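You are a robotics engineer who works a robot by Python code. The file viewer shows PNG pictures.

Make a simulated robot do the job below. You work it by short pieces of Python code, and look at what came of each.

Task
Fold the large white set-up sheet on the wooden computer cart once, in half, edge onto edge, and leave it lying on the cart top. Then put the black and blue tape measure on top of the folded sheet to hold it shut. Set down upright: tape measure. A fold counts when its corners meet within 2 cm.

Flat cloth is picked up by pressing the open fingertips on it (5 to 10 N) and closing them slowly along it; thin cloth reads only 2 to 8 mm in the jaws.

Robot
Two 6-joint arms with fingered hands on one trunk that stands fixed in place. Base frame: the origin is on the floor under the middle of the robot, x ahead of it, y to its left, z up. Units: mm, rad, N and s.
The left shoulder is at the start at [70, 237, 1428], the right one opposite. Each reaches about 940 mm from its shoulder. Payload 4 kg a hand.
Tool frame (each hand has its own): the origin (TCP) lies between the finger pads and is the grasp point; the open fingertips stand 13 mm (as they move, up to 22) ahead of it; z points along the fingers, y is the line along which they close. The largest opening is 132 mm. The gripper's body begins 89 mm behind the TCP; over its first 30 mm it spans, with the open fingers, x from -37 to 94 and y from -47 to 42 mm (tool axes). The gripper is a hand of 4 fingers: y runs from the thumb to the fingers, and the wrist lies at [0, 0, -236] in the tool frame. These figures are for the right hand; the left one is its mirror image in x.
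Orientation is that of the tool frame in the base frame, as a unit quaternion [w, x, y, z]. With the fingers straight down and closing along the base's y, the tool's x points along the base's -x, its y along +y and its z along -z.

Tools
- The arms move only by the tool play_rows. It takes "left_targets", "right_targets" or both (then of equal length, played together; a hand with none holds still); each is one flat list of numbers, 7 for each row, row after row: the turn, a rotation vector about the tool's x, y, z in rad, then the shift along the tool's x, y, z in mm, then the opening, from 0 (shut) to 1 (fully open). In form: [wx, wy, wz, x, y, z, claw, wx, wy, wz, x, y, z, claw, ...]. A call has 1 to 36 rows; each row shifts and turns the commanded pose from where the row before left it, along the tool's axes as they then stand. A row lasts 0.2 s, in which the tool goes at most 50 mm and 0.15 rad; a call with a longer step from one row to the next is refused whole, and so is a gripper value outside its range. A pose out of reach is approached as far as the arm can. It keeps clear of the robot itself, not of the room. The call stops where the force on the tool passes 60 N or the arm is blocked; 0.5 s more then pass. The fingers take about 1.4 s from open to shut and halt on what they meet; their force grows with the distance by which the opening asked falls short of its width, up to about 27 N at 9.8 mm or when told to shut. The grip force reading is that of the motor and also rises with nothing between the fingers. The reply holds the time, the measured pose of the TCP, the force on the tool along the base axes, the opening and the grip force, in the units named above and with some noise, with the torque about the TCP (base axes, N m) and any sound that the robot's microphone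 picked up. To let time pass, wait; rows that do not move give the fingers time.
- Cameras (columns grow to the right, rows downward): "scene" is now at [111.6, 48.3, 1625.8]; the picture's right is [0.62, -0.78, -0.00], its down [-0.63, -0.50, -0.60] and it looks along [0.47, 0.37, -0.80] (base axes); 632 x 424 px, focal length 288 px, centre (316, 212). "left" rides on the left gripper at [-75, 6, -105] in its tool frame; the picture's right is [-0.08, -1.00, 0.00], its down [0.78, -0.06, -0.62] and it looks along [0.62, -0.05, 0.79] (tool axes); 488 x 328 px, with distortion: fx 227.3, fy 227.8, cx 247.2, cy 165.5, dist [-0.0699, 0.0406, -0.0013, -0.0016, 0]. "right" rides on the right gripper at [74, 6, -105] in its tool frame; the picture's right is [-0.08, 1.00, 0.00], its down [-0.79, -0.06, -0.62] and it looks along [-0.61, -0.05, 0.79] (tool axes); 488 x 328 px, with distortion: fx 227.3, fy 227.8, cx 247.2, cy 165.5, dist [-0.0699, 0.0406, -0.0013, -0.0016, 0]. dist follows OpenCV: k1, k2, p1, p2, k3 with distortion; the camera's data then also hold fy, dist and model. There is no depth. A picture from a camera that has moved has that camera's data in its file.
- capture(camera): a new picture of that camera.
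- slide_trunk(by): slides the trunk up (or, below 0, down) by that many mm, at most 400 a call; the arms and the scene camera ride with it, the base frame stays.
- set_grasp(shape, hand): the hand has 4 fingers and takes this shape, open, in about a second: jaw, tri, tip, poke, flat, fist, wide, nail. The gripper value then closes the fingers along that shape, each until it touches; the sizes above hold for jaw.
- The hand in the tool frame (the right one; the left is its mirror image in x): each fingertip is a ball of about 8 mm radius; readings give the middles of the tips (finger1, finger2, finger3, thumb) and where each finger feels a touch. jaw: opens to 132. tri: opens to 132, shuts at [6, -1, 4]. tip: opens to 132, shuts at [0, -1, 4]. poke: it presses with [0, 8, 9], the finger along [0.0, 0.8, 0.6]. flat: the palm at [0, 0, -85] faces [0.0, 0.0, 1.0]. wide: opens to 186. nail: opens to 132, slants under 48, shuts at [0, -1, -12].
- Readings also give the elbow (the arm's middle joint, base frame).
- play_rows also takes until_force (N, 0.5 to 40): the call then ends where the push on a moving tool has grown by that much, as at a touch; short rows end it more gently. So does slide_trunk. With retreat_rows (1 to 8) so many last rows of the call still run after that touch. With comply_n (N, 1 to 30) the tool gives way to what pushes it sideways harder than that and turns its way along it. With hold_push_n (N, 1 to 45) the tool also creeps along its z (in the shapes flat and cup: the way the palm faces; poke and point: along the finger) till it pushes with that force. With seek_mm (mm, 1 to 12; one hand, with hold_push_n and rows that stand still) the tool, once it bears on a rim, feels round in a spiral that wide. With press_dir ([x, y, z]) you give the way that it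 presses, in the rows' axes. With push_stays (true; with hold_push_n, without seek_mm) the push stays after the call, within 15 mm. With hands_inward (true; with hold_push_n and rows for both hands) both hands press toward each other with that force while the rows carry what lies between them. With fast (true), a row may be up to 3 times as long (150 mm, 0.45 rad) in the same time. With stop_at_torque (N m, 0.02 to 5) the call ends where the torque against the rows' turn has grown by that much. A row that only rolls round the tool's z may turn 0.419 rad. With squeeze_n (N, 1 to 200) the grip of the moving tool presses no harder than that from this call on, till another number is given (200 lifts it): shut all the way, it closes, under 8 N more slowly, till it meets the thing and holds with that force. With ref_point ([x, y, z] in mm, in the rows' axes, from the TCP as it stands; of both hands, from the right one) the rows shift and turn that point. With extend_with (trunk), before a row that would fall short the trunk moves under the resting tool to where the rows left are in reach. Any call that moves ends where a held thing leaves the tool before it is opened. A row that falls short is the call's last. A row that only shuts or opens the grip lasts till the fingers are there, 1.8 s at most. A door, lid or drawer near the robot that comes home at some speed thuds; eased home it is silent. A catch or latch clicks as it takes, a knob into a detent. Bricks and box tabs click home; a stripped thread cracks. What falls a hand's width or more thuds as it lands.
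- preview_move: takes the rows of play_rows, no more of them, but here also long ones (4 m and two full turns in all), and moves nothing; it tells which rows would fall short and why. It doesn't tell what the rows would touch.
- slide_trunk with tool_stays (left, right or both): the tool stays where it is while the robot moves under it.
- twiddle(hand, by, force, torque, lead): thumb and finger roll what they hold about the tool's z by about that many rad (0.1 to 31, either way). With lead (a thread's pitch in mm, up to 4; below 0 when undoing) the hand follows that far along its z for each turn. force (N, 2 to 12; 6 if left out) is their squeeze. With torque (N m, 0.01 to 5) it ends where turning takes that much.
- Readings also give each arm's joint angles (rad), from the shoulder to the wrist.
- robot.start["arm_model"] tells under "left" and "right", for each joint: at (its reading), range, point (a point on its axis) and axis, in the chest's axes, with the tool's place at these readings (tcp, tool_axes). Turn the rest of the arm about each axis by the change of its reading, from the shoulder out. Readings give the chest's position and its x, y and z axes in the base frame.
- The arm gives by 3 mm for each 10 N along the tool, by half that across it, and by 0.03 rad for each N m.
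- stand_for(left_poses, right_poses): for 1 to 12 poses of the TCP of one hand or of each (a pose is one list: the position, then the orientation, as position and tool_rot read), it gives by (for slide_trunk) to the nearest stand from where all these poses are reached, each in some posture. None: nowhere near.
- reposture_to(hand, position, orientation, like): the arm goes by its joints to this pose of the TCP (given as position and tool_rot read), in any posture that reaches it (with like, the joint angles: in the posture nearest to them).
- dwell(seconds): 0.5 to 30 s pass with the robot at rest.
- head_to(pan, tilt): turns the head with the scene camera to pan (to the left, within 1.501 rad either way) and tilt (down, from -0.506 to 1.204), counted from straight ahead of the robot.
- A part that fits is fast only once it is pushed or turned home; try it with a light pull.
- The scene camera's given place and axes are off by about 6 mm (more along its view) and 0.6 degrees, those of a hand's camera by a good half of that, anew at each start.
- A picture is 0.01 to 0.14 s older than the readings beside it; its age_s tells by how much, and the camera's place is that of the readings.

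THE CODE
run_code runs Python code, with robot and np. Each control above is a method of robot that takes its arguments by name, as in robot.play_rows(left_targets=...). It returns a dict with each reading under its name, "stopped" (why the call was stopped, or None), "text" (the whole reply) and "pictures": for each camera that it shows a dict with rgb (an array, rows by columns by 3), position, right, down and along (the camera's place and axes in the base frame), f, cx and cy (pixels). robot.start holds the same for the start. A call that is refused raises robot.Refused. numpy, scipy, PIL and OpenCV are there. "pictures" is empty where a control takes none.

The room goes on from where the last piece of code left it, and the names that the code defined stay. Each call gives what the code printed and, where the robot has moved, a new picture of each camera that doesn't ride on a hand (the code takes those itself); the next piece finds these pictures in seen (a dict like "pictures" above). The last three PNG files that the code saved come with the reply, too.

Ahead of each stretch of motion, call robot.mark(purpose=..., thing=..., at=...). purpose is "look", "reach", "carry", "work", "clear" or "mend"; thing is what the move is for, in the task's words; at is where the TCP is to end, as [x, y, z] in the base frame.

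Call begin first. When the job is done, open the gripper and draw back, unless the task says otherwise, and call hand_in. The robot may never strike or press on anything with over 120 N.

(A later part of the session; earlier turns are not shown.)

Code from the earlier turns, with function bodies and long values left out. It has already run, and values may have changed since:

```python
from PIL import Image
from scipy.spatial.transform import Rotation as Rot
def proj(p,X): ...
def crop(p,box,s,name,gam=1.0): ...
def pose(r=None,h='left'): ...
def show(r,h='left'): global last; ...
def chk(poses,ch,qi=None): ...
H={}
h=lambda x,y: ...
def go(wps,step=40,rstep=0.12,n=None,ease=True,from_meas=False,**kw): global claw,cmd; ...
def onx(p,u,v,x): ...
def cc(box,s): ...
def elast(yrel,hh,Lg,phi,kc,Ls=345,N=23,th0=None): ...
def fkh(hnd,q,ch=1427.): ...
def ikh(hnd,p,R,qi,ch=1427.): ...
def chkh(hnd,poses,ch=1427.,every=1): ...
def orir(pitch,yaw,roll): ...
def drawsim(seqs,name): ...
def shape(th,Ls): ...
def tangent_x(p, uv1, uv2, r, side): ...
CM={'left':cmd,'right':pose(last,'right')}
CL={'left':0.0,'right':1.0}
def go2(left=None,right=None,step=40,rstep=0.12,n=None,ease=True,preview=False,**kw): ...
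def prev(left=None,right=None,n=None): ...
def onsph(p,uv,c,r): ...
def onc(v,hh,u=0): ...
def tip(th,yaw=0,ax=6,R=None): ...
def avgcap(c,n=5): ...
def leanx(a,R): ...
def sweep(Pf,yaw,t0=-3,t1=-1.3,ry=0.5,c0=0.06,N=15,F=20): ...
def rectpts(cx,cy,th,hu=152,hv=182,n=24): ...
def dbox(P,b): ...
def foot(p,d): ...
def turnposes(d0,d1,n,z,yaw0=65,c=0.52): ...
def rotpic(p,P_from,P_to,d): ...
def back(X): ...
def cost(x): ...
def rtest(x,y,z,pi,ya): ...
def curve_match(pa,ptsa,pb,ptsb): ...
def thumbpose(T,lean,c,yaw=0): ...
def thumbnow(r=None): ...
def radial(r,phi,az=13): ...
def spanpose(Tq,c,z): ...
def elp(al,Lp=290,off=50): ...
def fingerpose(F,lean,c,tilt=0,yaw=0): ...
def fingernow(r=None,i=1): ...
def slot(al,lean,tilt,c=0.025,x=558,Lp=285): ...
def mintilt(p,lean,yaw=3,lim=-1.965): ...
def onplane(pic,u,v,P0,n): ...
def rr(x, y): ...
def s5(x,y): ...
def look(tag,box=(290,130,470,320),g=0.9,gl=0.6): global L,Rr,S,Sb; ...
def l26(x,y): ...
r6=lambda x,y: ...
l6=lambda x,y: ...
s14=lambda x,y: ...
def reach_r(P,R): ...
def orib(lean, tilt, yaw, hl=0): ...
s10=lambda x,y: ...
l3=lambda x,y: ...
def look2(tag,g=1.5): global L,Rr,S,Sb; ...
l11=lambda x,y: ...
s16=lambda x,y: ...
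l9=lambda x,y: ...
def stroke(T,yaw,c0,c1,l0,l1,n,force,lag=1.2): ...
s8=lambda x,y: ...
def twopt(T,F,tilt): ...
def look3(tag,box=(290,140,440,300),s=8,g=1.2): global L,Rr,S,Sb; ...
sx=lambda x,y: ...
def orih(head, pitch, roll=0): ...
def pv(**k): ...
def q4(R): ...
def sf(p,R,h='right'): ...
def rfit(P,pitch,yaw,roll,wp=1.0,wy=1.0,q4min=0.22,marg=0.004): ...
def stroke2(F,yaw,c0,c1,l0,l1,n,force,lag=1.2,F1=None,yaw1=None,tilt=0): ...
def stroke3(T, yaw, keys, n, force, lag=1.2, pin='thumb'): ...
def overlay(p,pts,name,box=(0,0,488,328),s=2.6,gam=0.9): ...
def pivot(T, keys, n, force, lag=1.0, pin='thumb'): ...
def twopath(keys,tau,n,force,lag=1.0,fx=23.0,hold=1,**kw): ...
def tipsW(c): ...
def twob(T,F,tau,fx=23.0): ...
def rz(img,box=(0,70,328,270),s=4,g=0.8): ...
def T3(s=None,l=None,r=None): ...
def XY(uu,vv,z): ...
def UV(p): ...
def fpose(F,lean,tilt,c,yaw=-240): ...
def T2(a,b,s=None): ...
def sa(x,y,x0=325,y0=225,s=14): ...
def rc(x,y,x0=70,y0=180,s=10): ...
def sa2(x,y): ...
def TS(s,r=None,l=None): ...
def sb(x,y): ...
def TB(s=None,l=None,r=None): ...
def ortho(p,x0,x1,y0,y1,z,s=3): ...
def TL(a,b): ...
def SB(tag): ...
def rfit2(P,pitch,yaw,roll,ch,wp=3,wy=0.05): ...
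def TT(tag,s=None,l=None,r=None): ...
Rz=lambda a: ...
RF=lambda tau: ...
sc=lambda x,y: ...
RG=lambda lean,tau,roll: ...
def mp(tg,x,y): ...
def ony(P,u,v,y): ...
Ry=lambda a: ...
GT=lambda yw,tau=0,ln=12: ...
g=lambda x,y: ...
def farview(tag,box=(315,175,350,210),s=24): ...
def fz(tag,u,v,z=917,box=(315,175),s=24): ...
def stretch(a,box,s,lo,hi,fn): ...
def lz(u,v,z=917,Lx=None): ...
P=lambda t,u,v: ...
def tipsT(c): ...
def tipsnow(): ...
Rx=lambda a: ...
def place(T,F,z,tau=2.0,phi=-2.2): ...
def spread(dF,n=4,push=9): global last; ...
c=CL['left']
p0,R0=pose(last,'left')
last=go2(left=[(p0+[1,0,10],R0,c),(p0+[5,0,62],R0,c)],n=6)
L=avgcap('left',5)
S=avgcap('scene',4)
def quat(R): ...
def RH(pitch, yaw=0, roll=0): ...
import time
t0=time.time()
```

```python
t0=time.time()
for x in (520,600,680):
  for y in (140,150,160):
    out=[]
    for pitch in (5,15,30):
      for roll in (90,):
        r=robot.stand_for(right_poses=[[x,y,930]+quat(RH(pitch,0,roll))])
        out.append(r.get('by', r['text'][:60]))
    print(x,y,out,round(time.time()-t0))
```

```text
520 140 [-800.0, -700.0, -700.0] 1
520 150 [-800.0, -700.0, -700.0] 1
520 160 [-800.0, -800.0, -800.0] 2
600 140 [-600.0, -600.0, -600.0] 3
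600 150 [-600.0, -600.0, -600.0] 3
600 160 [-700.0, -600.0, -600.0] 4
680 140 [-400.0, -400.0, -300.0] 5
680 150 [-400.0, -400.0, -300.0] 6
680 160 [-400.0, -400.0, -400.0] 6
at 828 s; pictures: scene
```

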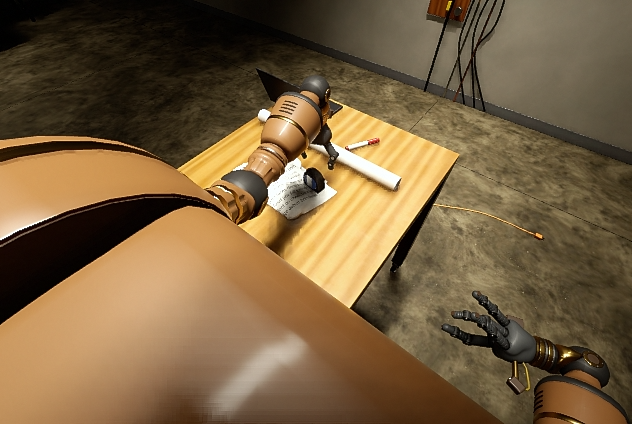

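```python
pr,Rr0=pose(last,'right');print(pr,Rr0.round(2))
def prev_right(p,R):
    w=Rot.from_matrix(Rr0.T@R).as_rotvec();s=Rr0.T@(np.array(p,float)-pr)
    return robot.preview_move(right_targets=[float(v) for v in list(w)+list(s)]+[0.45])['text']
for p in [(440,100,950),(440,140,950),(440,165,950),(520,165,950)]:
    print(p,prev_right(p,Rr0)[:420],'\n')
print([k for k in H.keys()][:5],len(H))
```

```text
[442.2 -71.  966.2] [[-0.96  0.01 -0.26]
 [-0.26  0.09  0.96]
 [ 0.04  1.   -0.08]]
(440, 100, 950) right hand would fall short: row 1 (row 1: the arm would meet the robot's body; short by 22.0 mm and 0.0 rad; the last pose is in reach with the trunk moved by -650.0 mm; with extend_with the robot looks for a place from which the rows are in reach)
right fingertips at the last pose, as now bent (base frame): [[420.0, 91.0, 1055.0], [437.0, 108.0, 987.0], [465.0, 103.0, 1053.0], [437.0, 100.0, 911.0]] 

(440, 140, 950) right hand would fall short: row 1 (row 1: the arm would meet the robot's body; short by 61.0 mm and 0.0 rad; the last pose is in reach with the trunk moved by -750.0 mm; with extend_with the robot looks for a place from which the rows are in reach)
right fingertips at the last pose, as now bent (base frame): [[420.0, 131.0, 1055.0], [437.0, 148.0, 987.0], [465.0, 143.0, 1053.0], [437.0, 140.0, 911.0]] 

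(440, 165, 950) right hand would fall short: row 1 (row 1: the arm would meet the robot's body; short by 87.0 mm and 0.0 rad; the last pose is in reach with the trunk moved by -800.0 mm; with extend_with the robot looks for a place from which the rows are in reach)
right fingertips at the last pose, as now bent (base frame): [[420.0, 156.0, 1055.0], [437.0, 173.0, 987.0], [465.0, 168.0, 1053.0], [437.0, 165.0, 911.0]] 

(520, 165, 950) right hand would fall short: row 1 (row 1: the arm is stretched; short by 9.0 mm and 0.0 rad; the last pose is in reach with the trunk moved by -700.0 mm; with extend_with the robot looks for a place from which the rows are in reach)
right fingertips at the last pose, as now bent (base frame): [[500.0, 156.0, 1055.0], [517.0, 173.0, 987.0], [545.0, 168.0, 1053.0], [517.0, 165.0, 911.0]] 

['1_scene', '1_left', '2_scene', '2_left', '3_scene'] 560
at 828 s; pictures: scene
```

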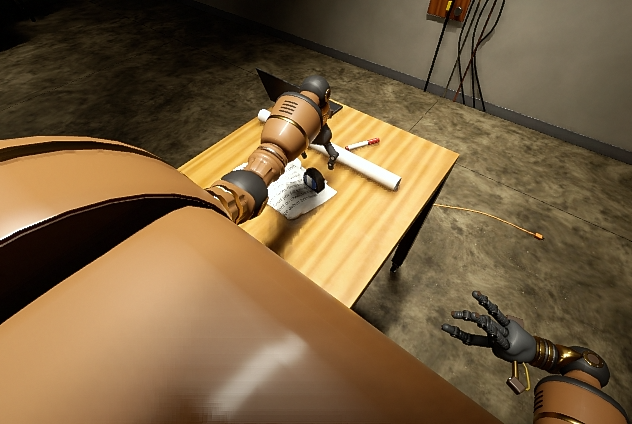

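```python
import re
def short_right(p,R):
    t=prev_right(p,R)
    if 'fall short' not in t.split('\n')[0]: return 'ok'
    m=re.search(r'row 1: (.*?); short by ([\d.]+) mm and ([\d.]+) rad',t)
    return (m.group(1)[-9:],float(m.group(2)),float(m.group(3))) if m else t[:100]
t0=time.time()
for pitch in (10,25):
  for y in (150,170):
    print(pitch,y,[(x,short_right((x,y,932),RH(pitch,0,60))) for x in (560,590,620,650)],round(time.time()-t0))
```

```text
10 150 [(560, ("ot's body", 26.0, 0.122)), (590, ('stretched', 5.0, 0.017)), (620, ('stretched', 58.0, 0.209)), (650, ('stretched', 100.0, 0.349))] 1
10 170 [(560, ("ot's body", 64.0, 0.262)), (590, ('stretched', 17.0, 0.052)), (620, ('stretched', 66.0, 0.244)), (650, ('stretched', 109.0, 0.367))] 3
25 150 [(560, ("ot's body", 87.0, 0.401)), (590, ("ot's body", 73.0, 0.314)), (620, 'ok'), (650, ('stretched', 32.0, 0.122))] 4
25 170 [(560, ("ot's body", 107.0, 0.454)), (590, ("ot's body", 99.0, 0.419)), (620, 'ok'), (650, ('stretched', 43.0, 0.14))] 5
at 828 s; pictures: scene
```

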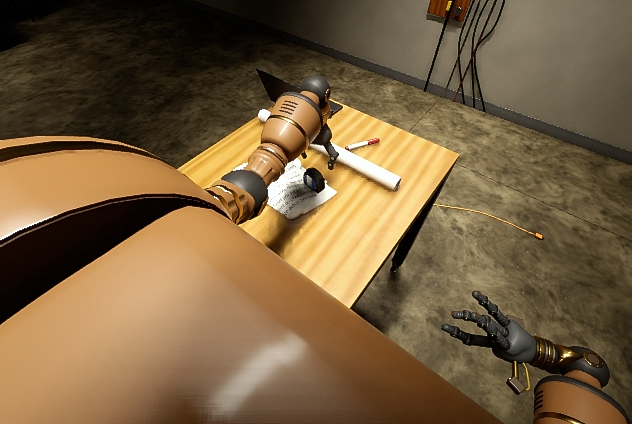

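```python
L=avgcap('left',12);H['c7_21l']=L
o=ortho(L,570,680,350,520,917,7)
a=o.astype(float);a=255*np.clip(a/200,0,1)**0.9
im=Image.fromarray(a.astype(np.uint8))
from PIL import ImageDraw
dr=ImageDraw.Draw(im)
for x in range(580,681,10):
    dr.line([(0,(680-x)*7),(12,(680-x)*7)],fill=(0,0,255));dr.text((14,(680-x)*7-5),str(x),fill=(0,0,255))
for y in range(360,521,10):
    dr.line([((520-y)*7,0),((520-y)*7,12)],fill=(0,0,255));dr.text(((520-y)*7-8,14),str(y),fill=(0,0,255))
im.save('left.png')
S=farview('c7_21')
```

```text
at 828 s; pictures: left.png, scene.png
```

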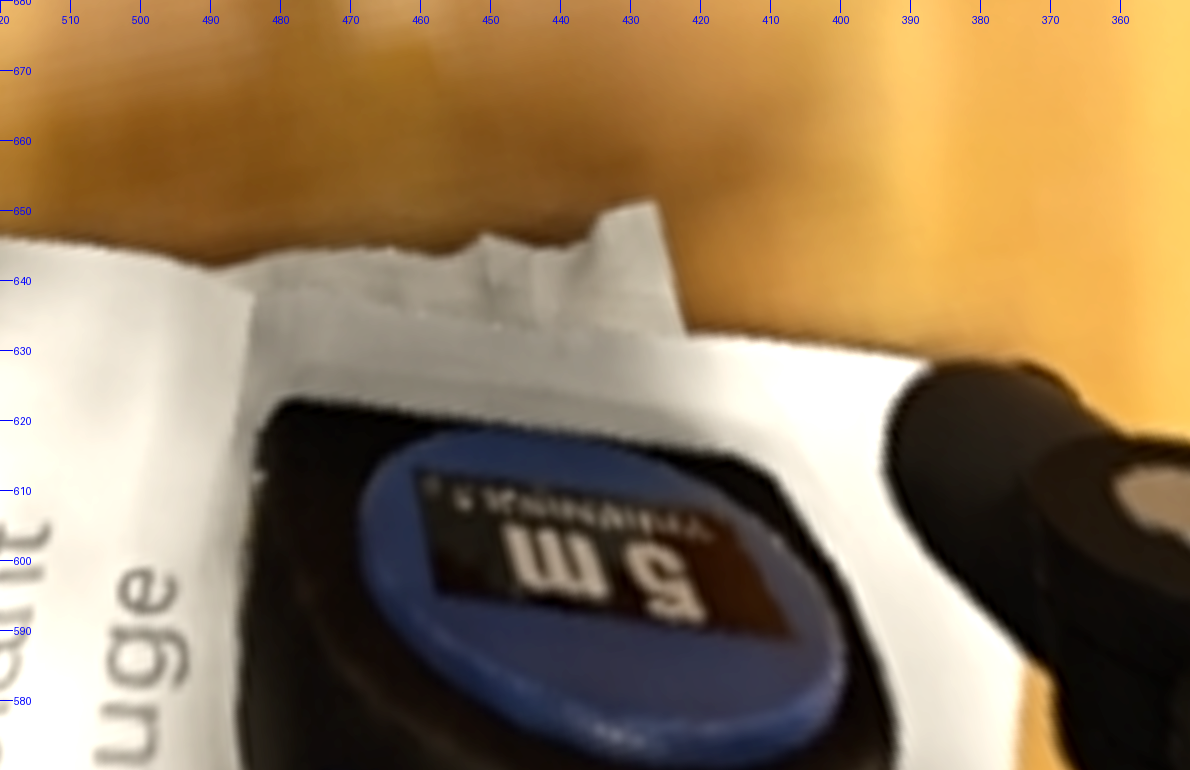

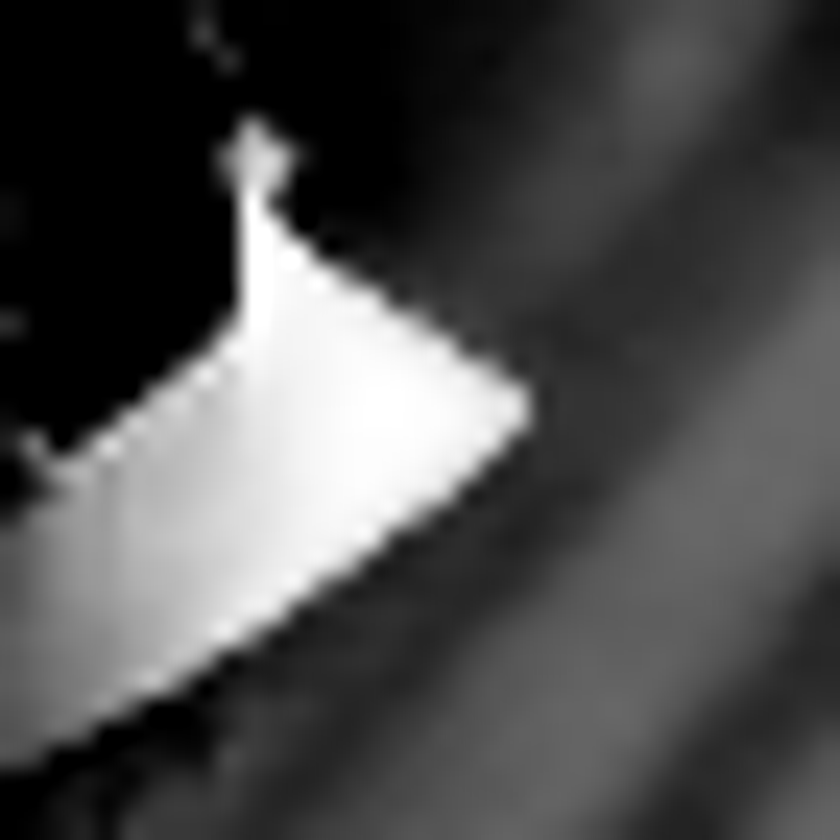

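```python
print(fz('c7_21',535,410),fz('c7_21',300,155))
def place2(T,F,z,lean=3.0,slope=-0.003):
    v=np.array(F,float)-np.array(T,float);d=np.linalg.norm(v)
    yaw=np.degrees(np.arctan2(-v[0],v[1]));c=0.6+(d/2-48.15)/66
    R=GT(yaw,0,0)@Rx(-np.degrees(slope))@Ry(lean);t,f=tipsT(c)
    p=np.array([T[0],T[1],z])-R@t
    return p,R,c
T0=(612,388);F0=(643,432)
p,R,c=place2(T0,F0,942);print(p,R.round(3),c)
print(ikh('left',p-[0,0,18],R,np.array(last['left_joint angles'])))
robot.mark(purpose='reach',thing='set-up sheet (thumb on the top corner, finger on the lower corner)',at=[float(v) for v in p-[0,0,17]])
last=go2(left=[(np.array([644,440,1006.]),GT(-12,0,1),0.45),(p+[2,-2,55],R,c),(p,R,c)],n=14)
t,f=tipsnow();print(t,f)
L=avgcap('left',5);H['c7_22l']=L
crop(L,(0,0,488,328),2.6,'left.png',1.1)
print(proj(L,[t,[t[0],t[1],917],f,[f[0],f[1],917]])*2.6)
S=farview('c7_22')
```

```text
[634.16 375.73 917.  ] [652.08 429.27 917.  ]
[627.92 410.27 945.61] [[-0.82  0.58 -0.04]
 [ 0.57  0.82  0.03]
 [ 0.05 -0.   -1.  ]] 0.27821050426660265
(array([ 0.65,  0.29,  0.  ,  0.97,  0.2 , -1.67,  0.79]), np.float64(5.72726369161869e-13))
t 832.1 stopped None
  position [628.2, 412.7, 946.2]
  tool_rot [-0.026, 0.304, 0.952, 0.007]
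  wrist_force [-0.1, 0.4, -0.3]
  wrist_torque [-0.02, 0.0, 0.02]
  finger_gap 35.1
  grip_force 0.1
  fingertips [[-22.6, 102.0, -11.7], [-0.5, 25.7, 5.4], [23.1, 102.7, -10.8], [-0.2, -28.9, 3.9]]
  joint angles [0.642, 0.304, 0.0, 1.023, 0.206, -1.724, 0.791]
  chest [0.8, -0.2, 1427.7]
  > left joints allow a turn about the tool's z of: [3.665, -2.094]
[611.44 389.15 942.37] [643.26 433.51 940.72]
[[768.68 405.23]
 [752.91 342.54]
 [522.13 383.92]
 [537.11 326.72]]
at 832 s; pictures: scene, left.png, scene.png
```

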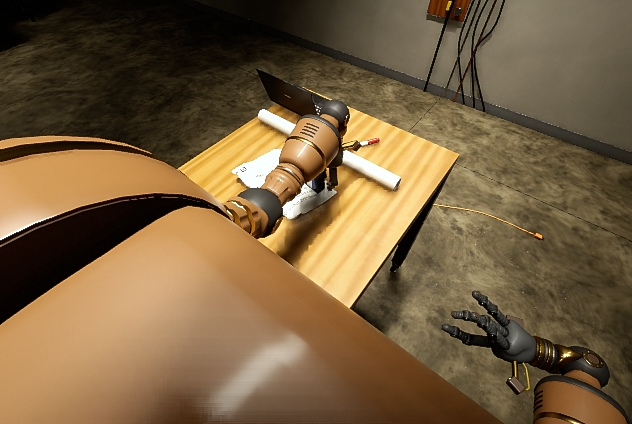

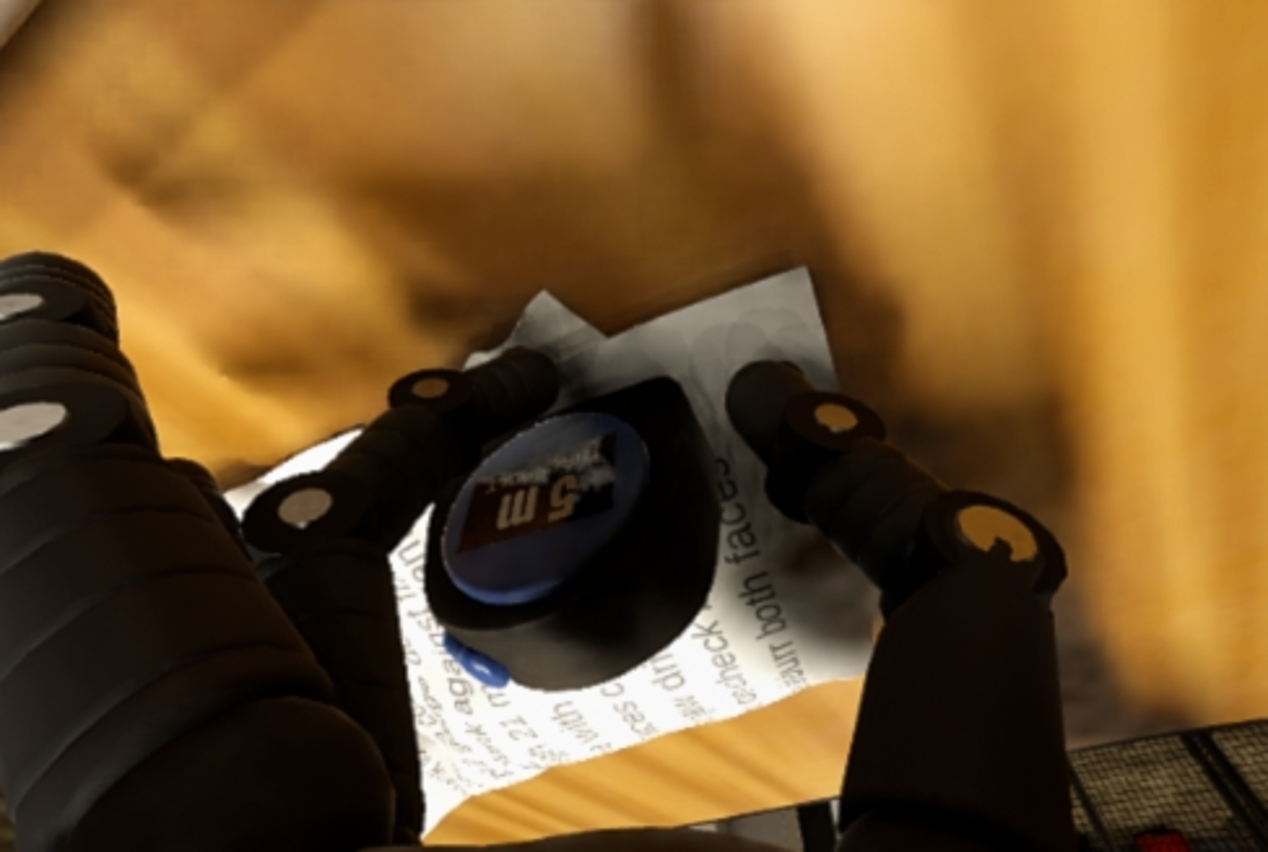

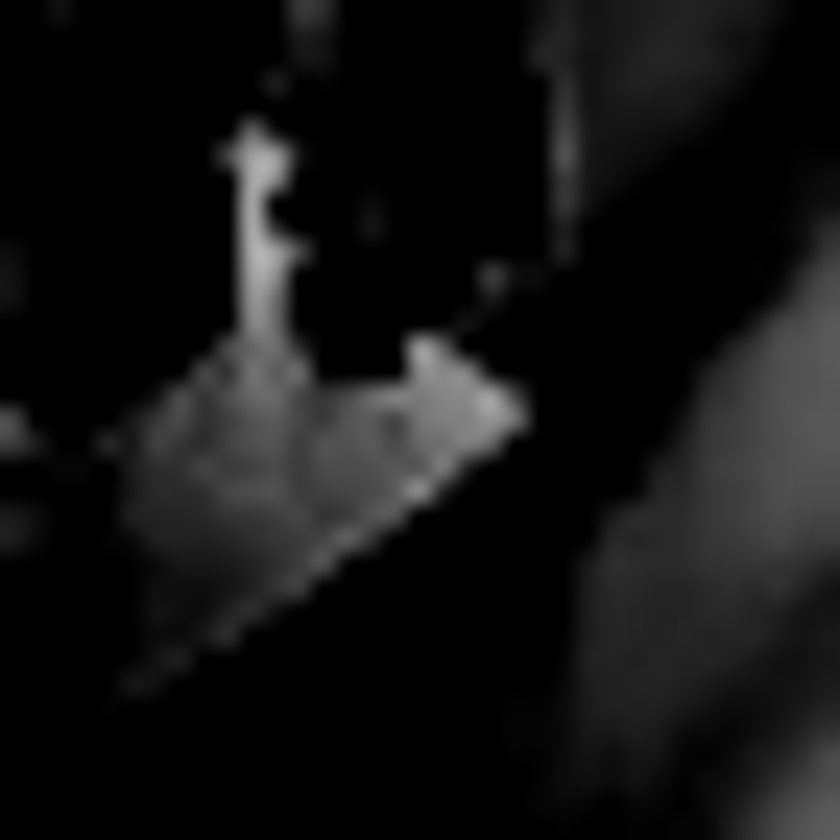

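```python
print('A',lz(544,290),'B',lz(806,266),'notch',lz(608,337))
p1,R,c1=place2((612.5,386.5),(643.5,430.5),930);p2,_,_=place2((612.5,386.5),(643.5,430.5),920)
last=go2(left=[(p1,R,c)],n=2)
last=go2(left=[(p2,R,c)],n=6,ease=False,until_force=3)
last=robot.play_rows(left_targets=[0,0,0,0,0,0,c]*6,hold_push_n=6,push_stays=True);show(last,'left')
print([l for l in last['text'].split('\n') if 'left_mean' in l]);print(tipsnow())
CM['left']=pose(last,'left')
def split():
    pp,RR=pose(last,'left');tq=np.array(last['left_wrist_torque']);F=np.array(last['left_wrist_force'])
    print('torque tool',(RR.T@tq).round(3),'force tool',(RR.T@F).round(1))
split()
L=avgcap('left',3);H['c7_23l']=L
crop(L,(120,60,400,250),4.5,'left.png',0.9)
```

```text
A [650.94 425.96 917.  ] B [624.87 369.99 917.  ] notch [632.16 420.04 917.  ]
t 833.5 stopped None
  position [627.9, 410.6, 931.7]
  tool_rot [-0.027, 0.304, 0.952, 0.008]
  wrist_force [-0.1, -0.1, 0.6]
  wrist_torque [0.0, -0.02, 0.01]
  finger_gap 36.1
  grip_force 0.0
  fingertips [[-22.6, 102.0, -11.7], [-0.5, 25.7, 5.4], [23.1, 102.7, -10.8], [-0.2, -28.9, 3.9]]
  joint angles [0.648, 0.293, 0.0, 0.979, 0.194, -1.686, 0.787]
  chest [0.2, -0.2, 1427.7]
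  > left joints allow a turn about the tool's z of: [3.665, -2.094]
t 834.8 stopped stopped in row 4 (left hand): the force on the tool changed by as much as was asked; the commanded pose now lies on the row's line, as far along as the tool got
  position [628.3, 410.3, 930.2]
  tool_rot [-0.027, 0.304, 0.952, 0.007]
  wrist_force [0.3, 0.3, 1.1]
  wrist_torque [0.0, 0.03, -0.01]
  finger_gap 36.3
  grip_force 0.0
  fingertips [[-22.6, 102.0, -11.7], [-0.5, 25.7, 5.4], [23.1, 102.7, -10.8], [-0.2, -28.9, 3.9]]
  joint angles [0.646, 0.293, 0.0, 0.977, 0.195, -1.682, 0.787]
  chest [0.7, -0.3, 1427.7]
  > left joints allow a turn about the tool's z of: [3.665, -2.094]
  > stopped in row 4 (left hand): the force on the tool changed by as much as was asked; the commanded pose now lies on the row's line, as far along as the tool got
t 836.3 stopped None
  position [627.9, 409.9, 930.0]
  tool_rot [-0.025, 0.304, 0.952, 0.008]
  wrist_force [0.6, -0.3, 5.4]
  wrist_torque [-0.04, -0.01, 0.0]
  finger_gap 36.6
  grip_force 0.1
  fingertips [[-22.6, 102.0, -11.7], [-0.2, 27.7, 5.2], [23.1, 102.7, -10.8], [-0.2, -28.9, 3.9]]
  joint angles [0.644, 0.295, 0.0, 0.979, 0.197, -1.679, 0.787]
  chest [0.0, -2.5, 1427.2]
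  > left_touch: [-, [-5.2, 25.6, 13.9], -, [-6.3, -30.9, 14.7]]
  > left joints allow a turn about the tool's z of: [3.665, -2.094]
['left_mean force: [0.46, -0.27, 5.0]']
(array([611.15, 386.35, 926.09]), array([643.89, 432.52, 924.8 ]))
torque tool [ 0.03 -0.03  0.  ] force tool [-0.4  0.1 -5.4]
at 836 s; pictures: scene, left.png
```

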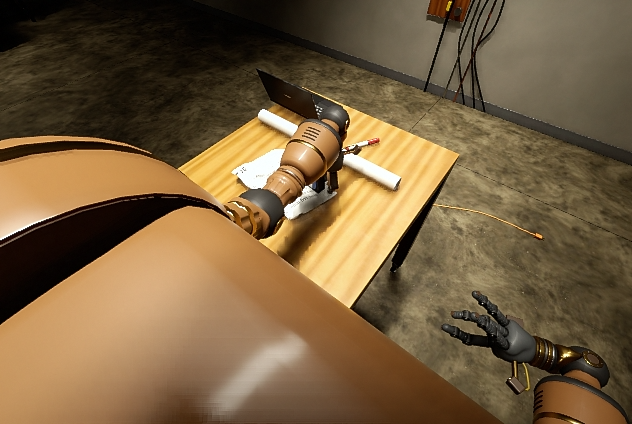

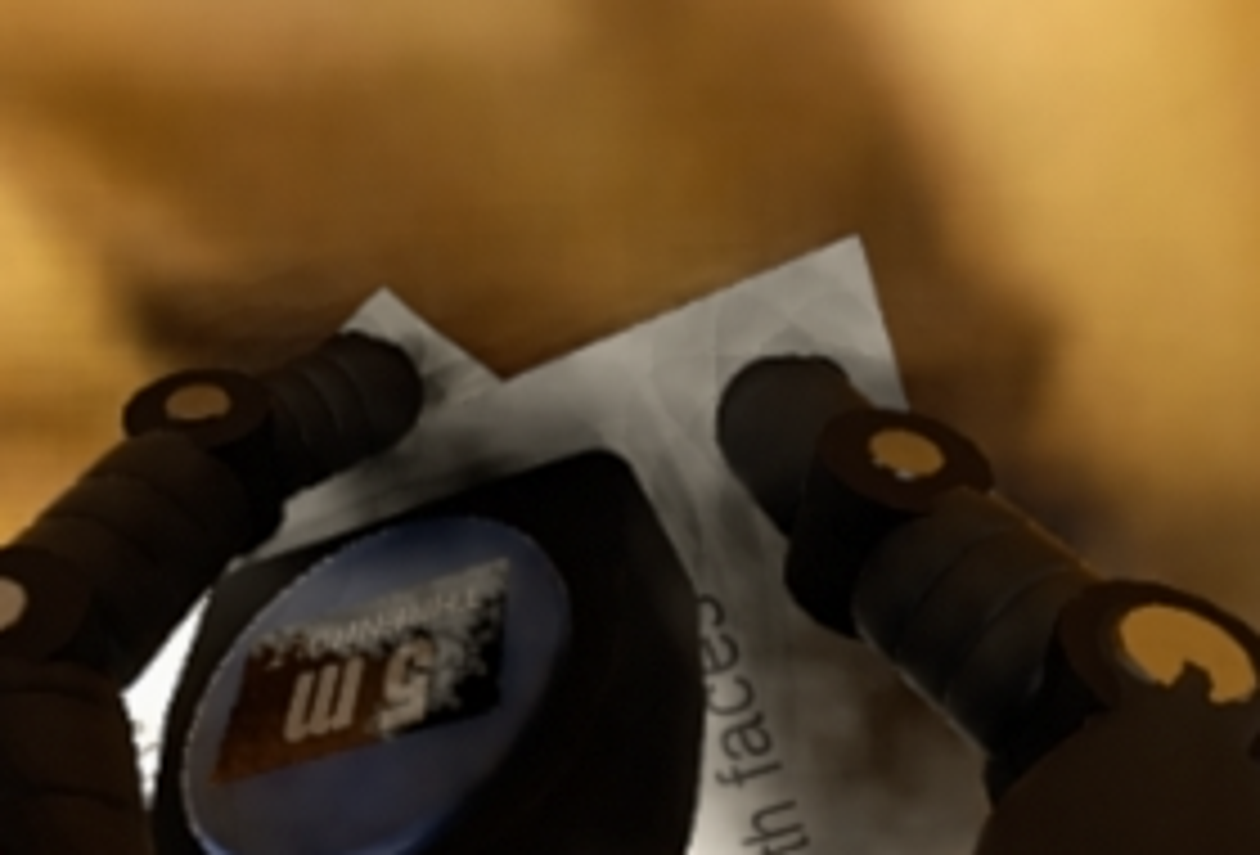

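```python
robot.mark(purpose='work',thing='set-up sheet (draw the two corners together)',at=[624,395,930])
spread((-5,-16),n=4,push=6)
split()
L=avgcap('left',3);H['c7_24l']=L
crop(L,(120,60,400,250),4.5,'left.png',0.9)
S=avgcap('scene',4);H['c7_24s']=S;crop(S,(225,130,355,240),9,'scene.png',1.4)
```

```text
t 837.7 stopped stopped in row 5 (left hand): the held thing left the tool; the commanded pose is now the measured one
  position [627.5, 406.4, 928.3]
  tool_rot [-0.023, 0.35, 0.936, 0.009]
  wrist_force [2.5, 1.6, 6.5]
  wrist_torque [-0.06, 0.03, 0.0]
  finger_gap 21.5
  grip_force 0.0
  fingertips [[-22.8, 101.3, -10.4], [0.0, 16.3, 3.7], [23.1, 102.9, -12.2], [-0.1, -17.7, 2.7]]
  joint angles [0.63, 0.29, 0.0, 1.004, 0.195, -1.684, 0.7]
  chest [0.2, -0.4, 1427.2]
  > left_touch: [-, -, -, [-4.6, -20.6, 14.0]]
  > left joints allow a turn about the tool's z of: [3.665, -2.269]
  > stopped in row 5 (left hand): the held thing left the tool; the commanded pose is now the measured one
[]
(array([615.86, 393.07, 925.59]), array([638.06, 418.82, 924.62]))
torque tool [ 0.07 -0.02  0.  ] force tool [-0.5  2.9 -6.5]
at 838 s; pictures: scene, left.png, scene.png
```

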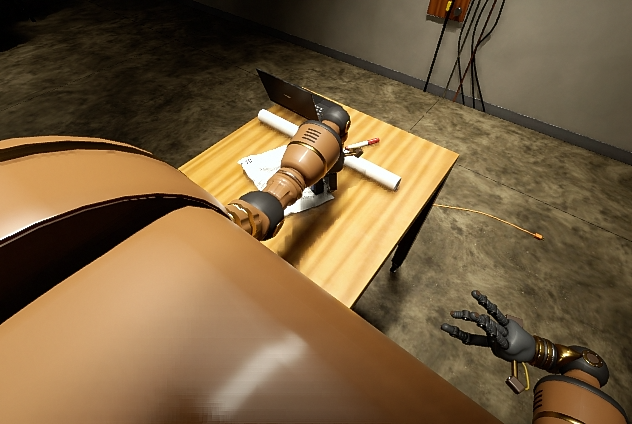

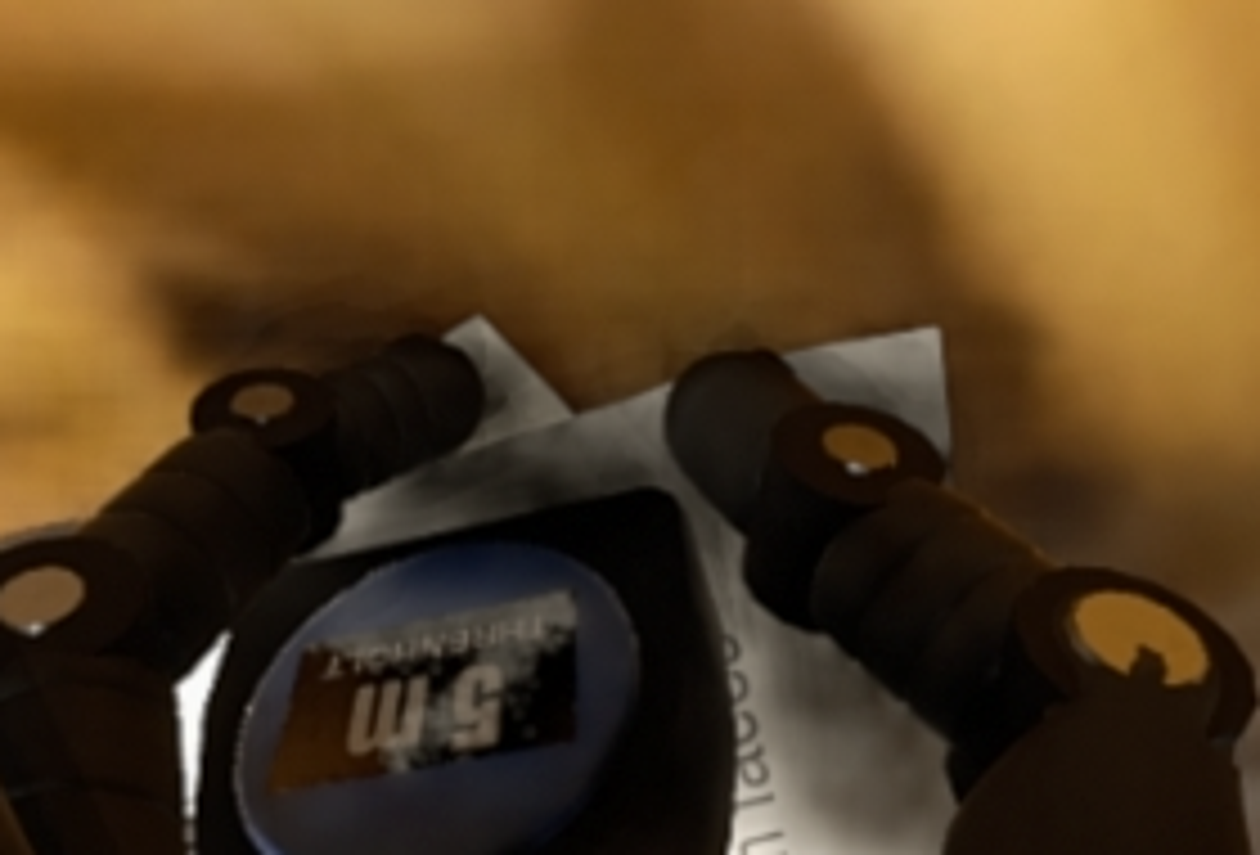

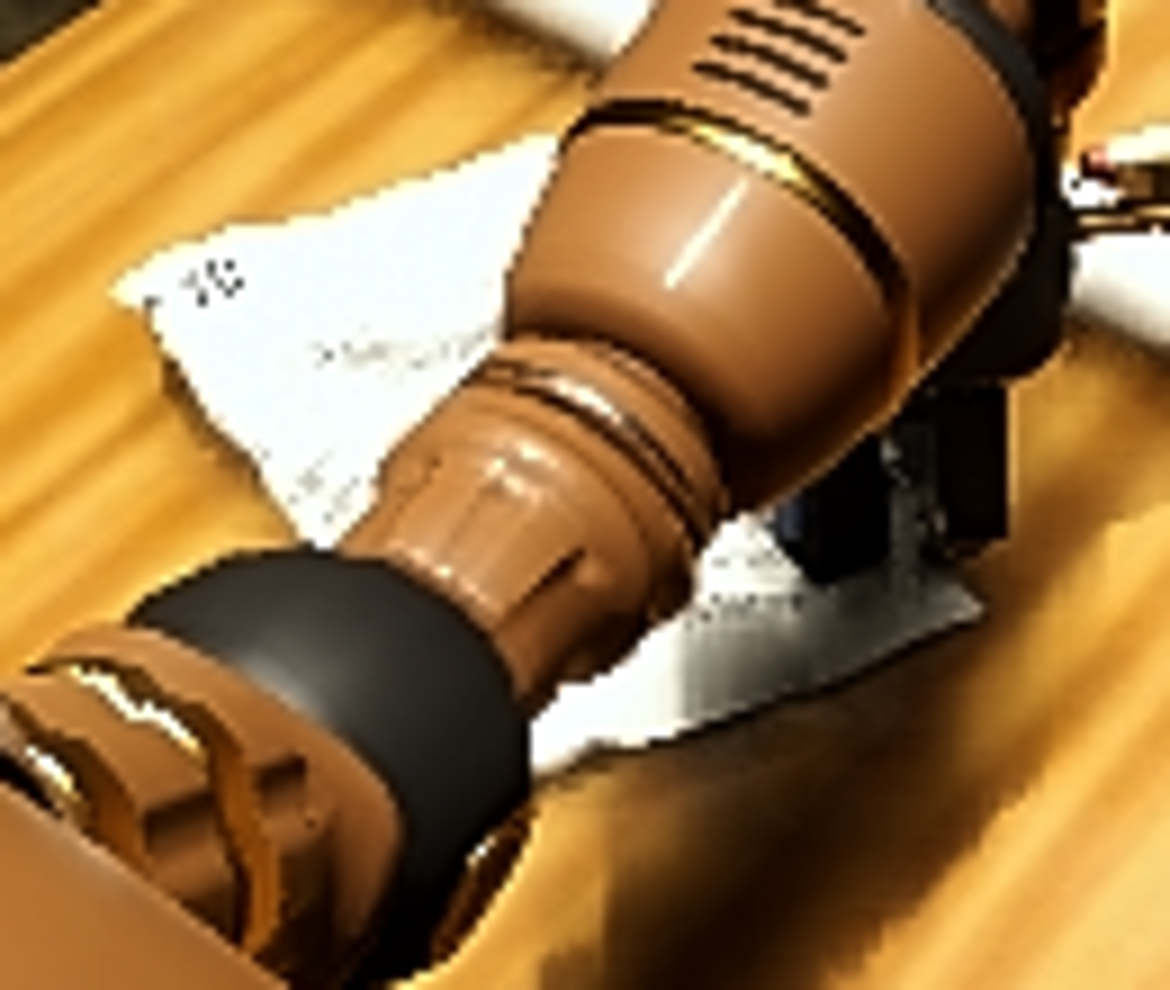

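```python
def grid(Lx,x0,x1,y0,y1,s=7,fn='left.png',gain=160,z=917):
    o=ortho(Lx,x0,x1,y0,y1,z,s)
    a=255*np.clip(o.astype(float)/gain,0,1)**0.9
    im=Image.fromarray(a.astype(np.uint8));dr=ImageDraw.Draw(im)
    for x in range(int(np.ceil(x0/10))*10,x1+1,10):
        dr.line([(0,(x1-x)*s),(12,(x1-x)*s)],fill=(0,0,255));dr.text((14,(x1-x)*s-5),str(x),fill=(0,0,255))
    for y in range(int(np.ceil(y0/10))*10,y1+1,10):
        dr.line([((y1-y)*s,0),((y1-y)*s,12)],fill=(0,0,255));dr.text(((y1-y)*s-8,14),str(y),fill=(0,0,255))
    im.save(fn)
L=avgcap('left',6);H['c7_25l']=L
grid(L,570,680,340,480,8)
grid(H['c7_23l'],570,680,340,480,8,'scene.png')
r=robot.dwell(seconds=0.5);show(r,'left');last=r;print(tipsnow())
```

```text
t 838.6 stopped None
  position [626.1, 405.6, 930.1]
  tool_rot [-0.023, 0.349, 0.937, 0.008]
  wrist_force [1.7, 1.9, 6.6]
  wrist_torque [-0.11, 0.07, -0.05]
  finger_gap 22.0
  grip_force 0.1
  fingertips [[-22.5, 99.9, -9.7], [0.6, 18.0, 4.7], [23.1, 102.9, -12.2], [0.0, -22.0, 4.1]]
  joint angles [0.632, 0.288, 0.0, 1.004, 0.195, -1.686, 0.698]
  chest [-0.3, -0.6, 1428.0]
  > left_touch: [-, -, -, [-5.8, -24.2, 15.0]]
(array([611.55, 389.09, 926.03]), array([637.25, 419.75, 925.42]))
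at 839 s; pictures: scene, left.png, scene.png
```

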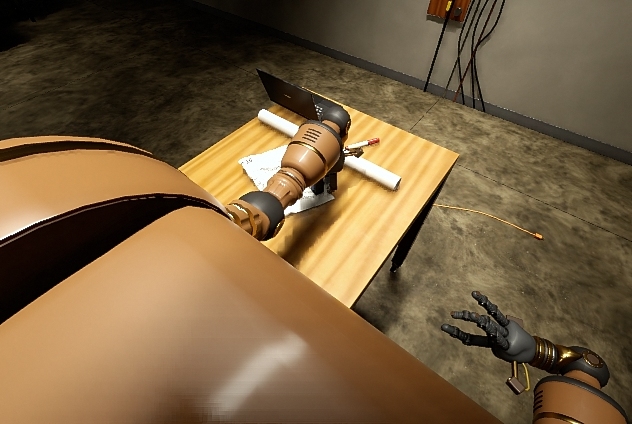

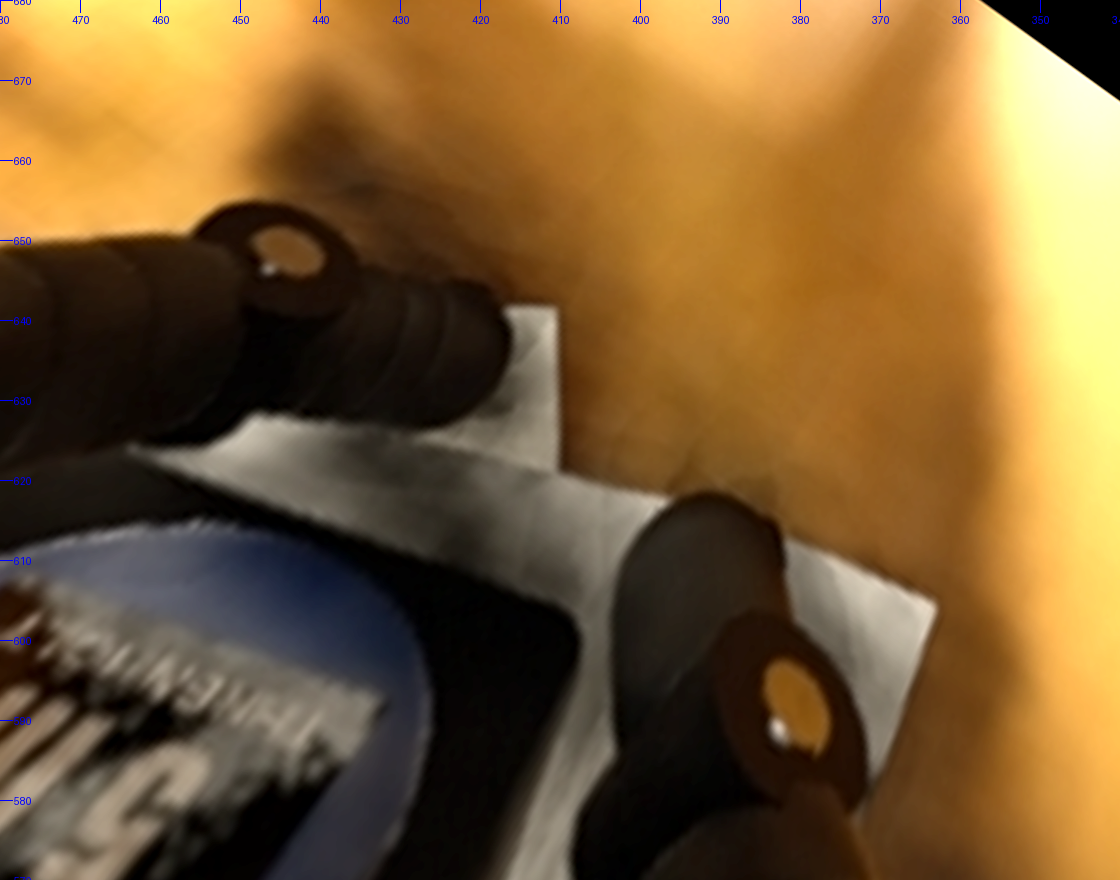

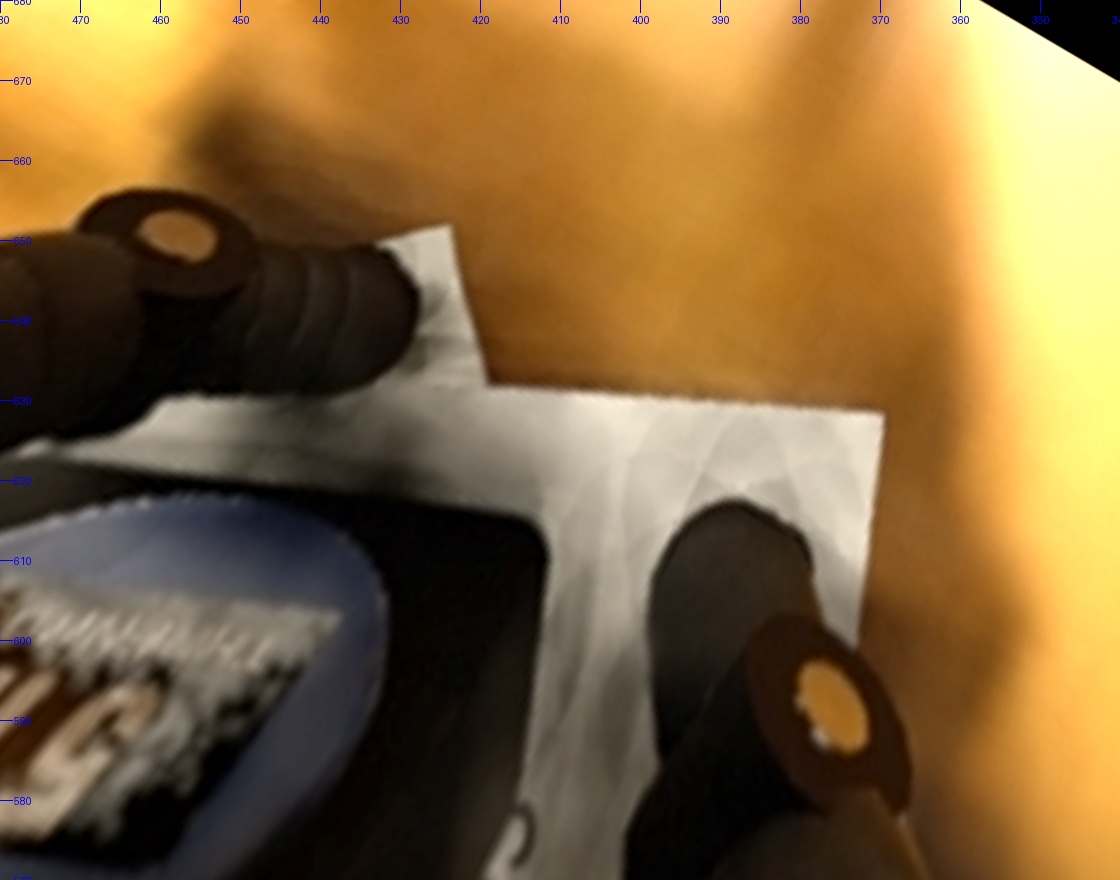

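```python
robot.mark(purpose='reach',thing='black and blue tape measure',at=[598,447,956])
p0,R0=pose(last,'left');CM['left']=(p0,R0);c=CL['left']
Rg=GT(-107.5,0,2)
last=go2(left=[(p0+[2,-1,14],R0,c),(p0+[3,-2,70],R0,c)],n=5)
last=go2(left=[(np.array([615,425,1018.]),GT(-72,0,2),0.35),(np.array([598,447,1015.]),Rg,0.5)],rstep=0.13)
L=avgcap('left',4);H['c7_26l']=L
crop(L,(0,0,488,328),2.6,'left.png',1.0)
print(proj(L,[(598,447,950),(598,447,986)])*2.6)
```

```text
t 840.1 stopped None
  position [628.1, 403.8, 997.3]
  tool_rot [-0.024, 0.349, 0.937, 0.008]
  wrist_force [0.1, -0.8, 0.3]
  wrist_torque [-0.01, 0.01, 0.01]
  finger_gap 21.3
  grip_force 0.0
  fingertips [[-22.5, 99.9, -9.7], [0.3, 18.0, 4.9], [23.1, 102.9, -12.2], [-0.2, -19.8, 4.1]]
  joint angles [0.656, 0.307, 0.0, 1.155, 0.211, -1.862, 0.721]
  chest [-1.0, 0.7, 1427.8]
  > left joints allow a turn about the tool's z of: [3.665, -2.269]
t 842.7 stopped None
  position [596.8, 445.2, 1011.4]
  tool_rot [-0.012, 0.806, 0.592, 0.013]
  wrist_force [-0.4, -0.9, 0.0]
  wrist_torque [-0.02, 0.01, 0.03]
  finger_gap 65.0
  grip_force 0.0
  fingertips [[-23.4, 102.0, -9.9], [0.1, 41.2, 4.9], [23.1, 102.9, -12.2], [0.0, -42.6, 3.7]]
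  joint angles [0.55, 0.438, 0.0, 1.323, 0.358, -1.881, -0.428]
  chest [0.2, -1.3, 1426.3]
  > left joints allow a turn about the tool's z of: [2.443, -3.316]
[[642.81 284.02]
 [643.05 348.57]]
at 843 s; pictures: scene, left.png
```

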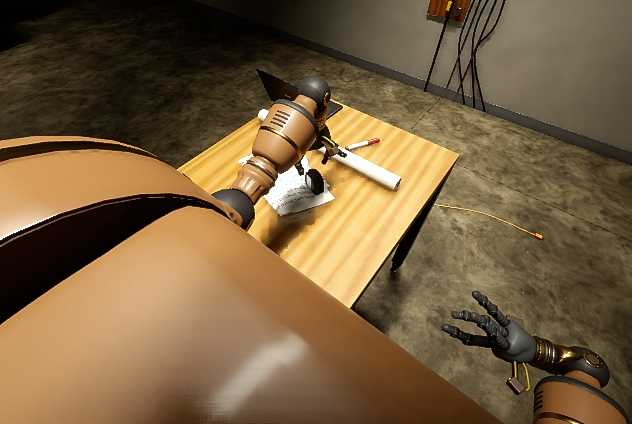

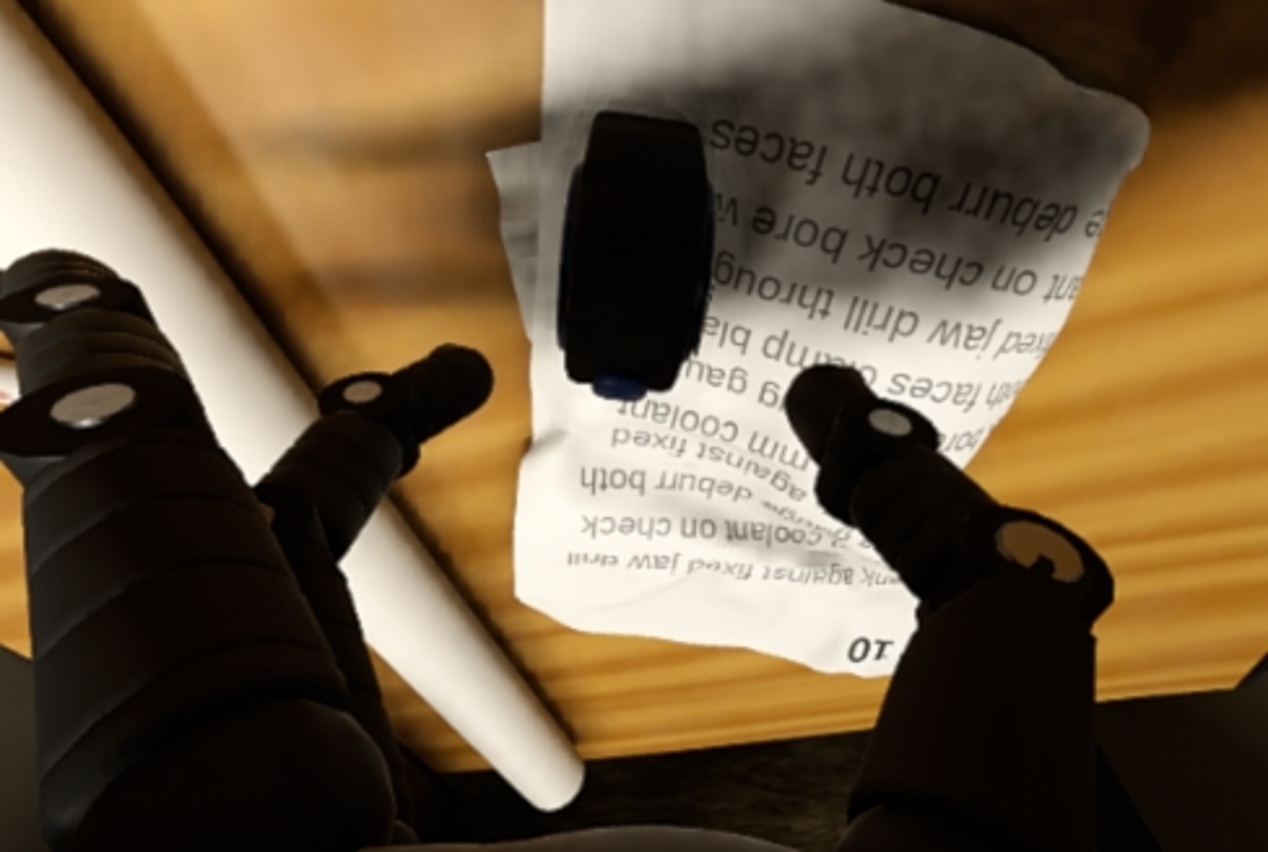

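```python
rl,rr_,bt=lz(598,112,918),lz(697,122,918),lz(619,392,981)
m=(rl+rr_)/2;ax=(bt-m)[:2];ax/=np.linalg.norm(ax);ctr=m[:2]+36*ax
print(rl,rr_,bt,ctr,np.degrees(np.arctan2(ax[0],ax[1])))
print('A',lz(486,153),'notch',lz(541,141))
yw=-90-np.degrees(np.arctan2(ax[0],ax[1]));Rg=GT(yw,0,2)
last=go2(left=[(np.r_[ctr,995],Rg,0.48),(np.r_[ctr,958],Rg,0.40)],n=6)
last=robot.play_rows(left_targets=[0,0,0,0,0,0,0.1]*2,squeeze_n=27);CL['left']=0.1;show(last,'left')
ZG=pose(last,'left')[0][2];print('grasp z',ZG)
robot.mark(purpose='carry',thing='black and blue tape measure',at=[600,410,957])
last=go2(left=[(np.r_[ctr,1010],Rg,0.1)],n=6)
L=avgcap('left',4);H['c7_27l']=L
crop(L,(0,0,488,328),2.6,'left.png',1.0)
S=farview('c7_27',box=(315,180,350,215))
```

```text
[602.15 404.   918.  ] [573.66 413.39 918.  ] [608.6  461.76 981.  ] [600.99 442.24] 21.304683111249602
A [639.71 407.37 917.  ] notch [621.71 408.05 917.  ]
t 844.9 stopped None
  position [601.0, 442.7, 953.6]
  tool_rot [-0.011, 0.826, 0.563, 0.012]
  wrist_force [-0.3, 0.1, 0.0]
  wrist_torque [0.0, 0.03, 0.0]
  finger_gap 52.8
  grip_force 0.0
  fingertips [[-23.5, 100.7, -11.3], [-0.4, 33.7, 4.4], [22.3, 101.6, -11.7], [-0.5, -35.4, 3.1]]
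  joint angles [0.524, 0.398, 0.0, 1.204, 0.316, -1.74, -0.522]
  chest [0.5, -1.3, 1426.3]
  > left joints allow a turn about the tool's z of: [2.443, -3.491]
t 846.4 stopped None
  position [601.0, 442.2, 953.3]
  tool_rot [-0.011, 0.827, 0.562, 0.012]
  wrist_force [-0.5, -0.2, -0.8]
  wrist_torque [-0.01, 0.02, 0.01]
  finger_gap 29.1
  grip_force 27.3
  fingertips [[-22.8, 85.9, -1.1], [0.1, 20.4, 4.0], [22.6, 89.1, -1.7], [-0.3, -21.4, 3.0]]
  joint angles [0.525, 0.396, 0.0, 1.203, 0.314, -1.74, -0.522]
  chest [0.3, -1.0, 1426.3]
  > left_touch: [-, [0.0, 16.2, 4.1], -, [-0.1, -16.1, 1.4]]
  > left joints allow a turn about the tool's z of: [2.443, -3.491]
grasp z 953.3
t 848.0 stopped None
  position [598.8, 442.2, 1005.1]
  tool_rot [-0.012, 0.826, 0.563, 0.013]
  wrist_force [0.6, 0.6, -2.3]
  wrist_torque [0.0, 0.03, 0.04]
  finger_gap 29.0
  grip_force 26.5
  fingertips [[-22.7, 81.8, 3.4], [0.1, 20.4, 4.0], [23.4, 80.1, 3.2], [-0.4, -21.5, 2.0]]
  joint angles [0.545, 0.428, 0.0, 1.319, 0.347, -1.871, -0.494]
  chest [0.6, -1.2, 1426.3]
  > left_touch: [-, [0.4, 15.8, 3.8], -, [0.4, -16.5, 1.6]]
  > left joints allow a turn about the tool's z of: [2.443, -3.491]
at 848 s; pictures: scene, left.png, scene.png
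```

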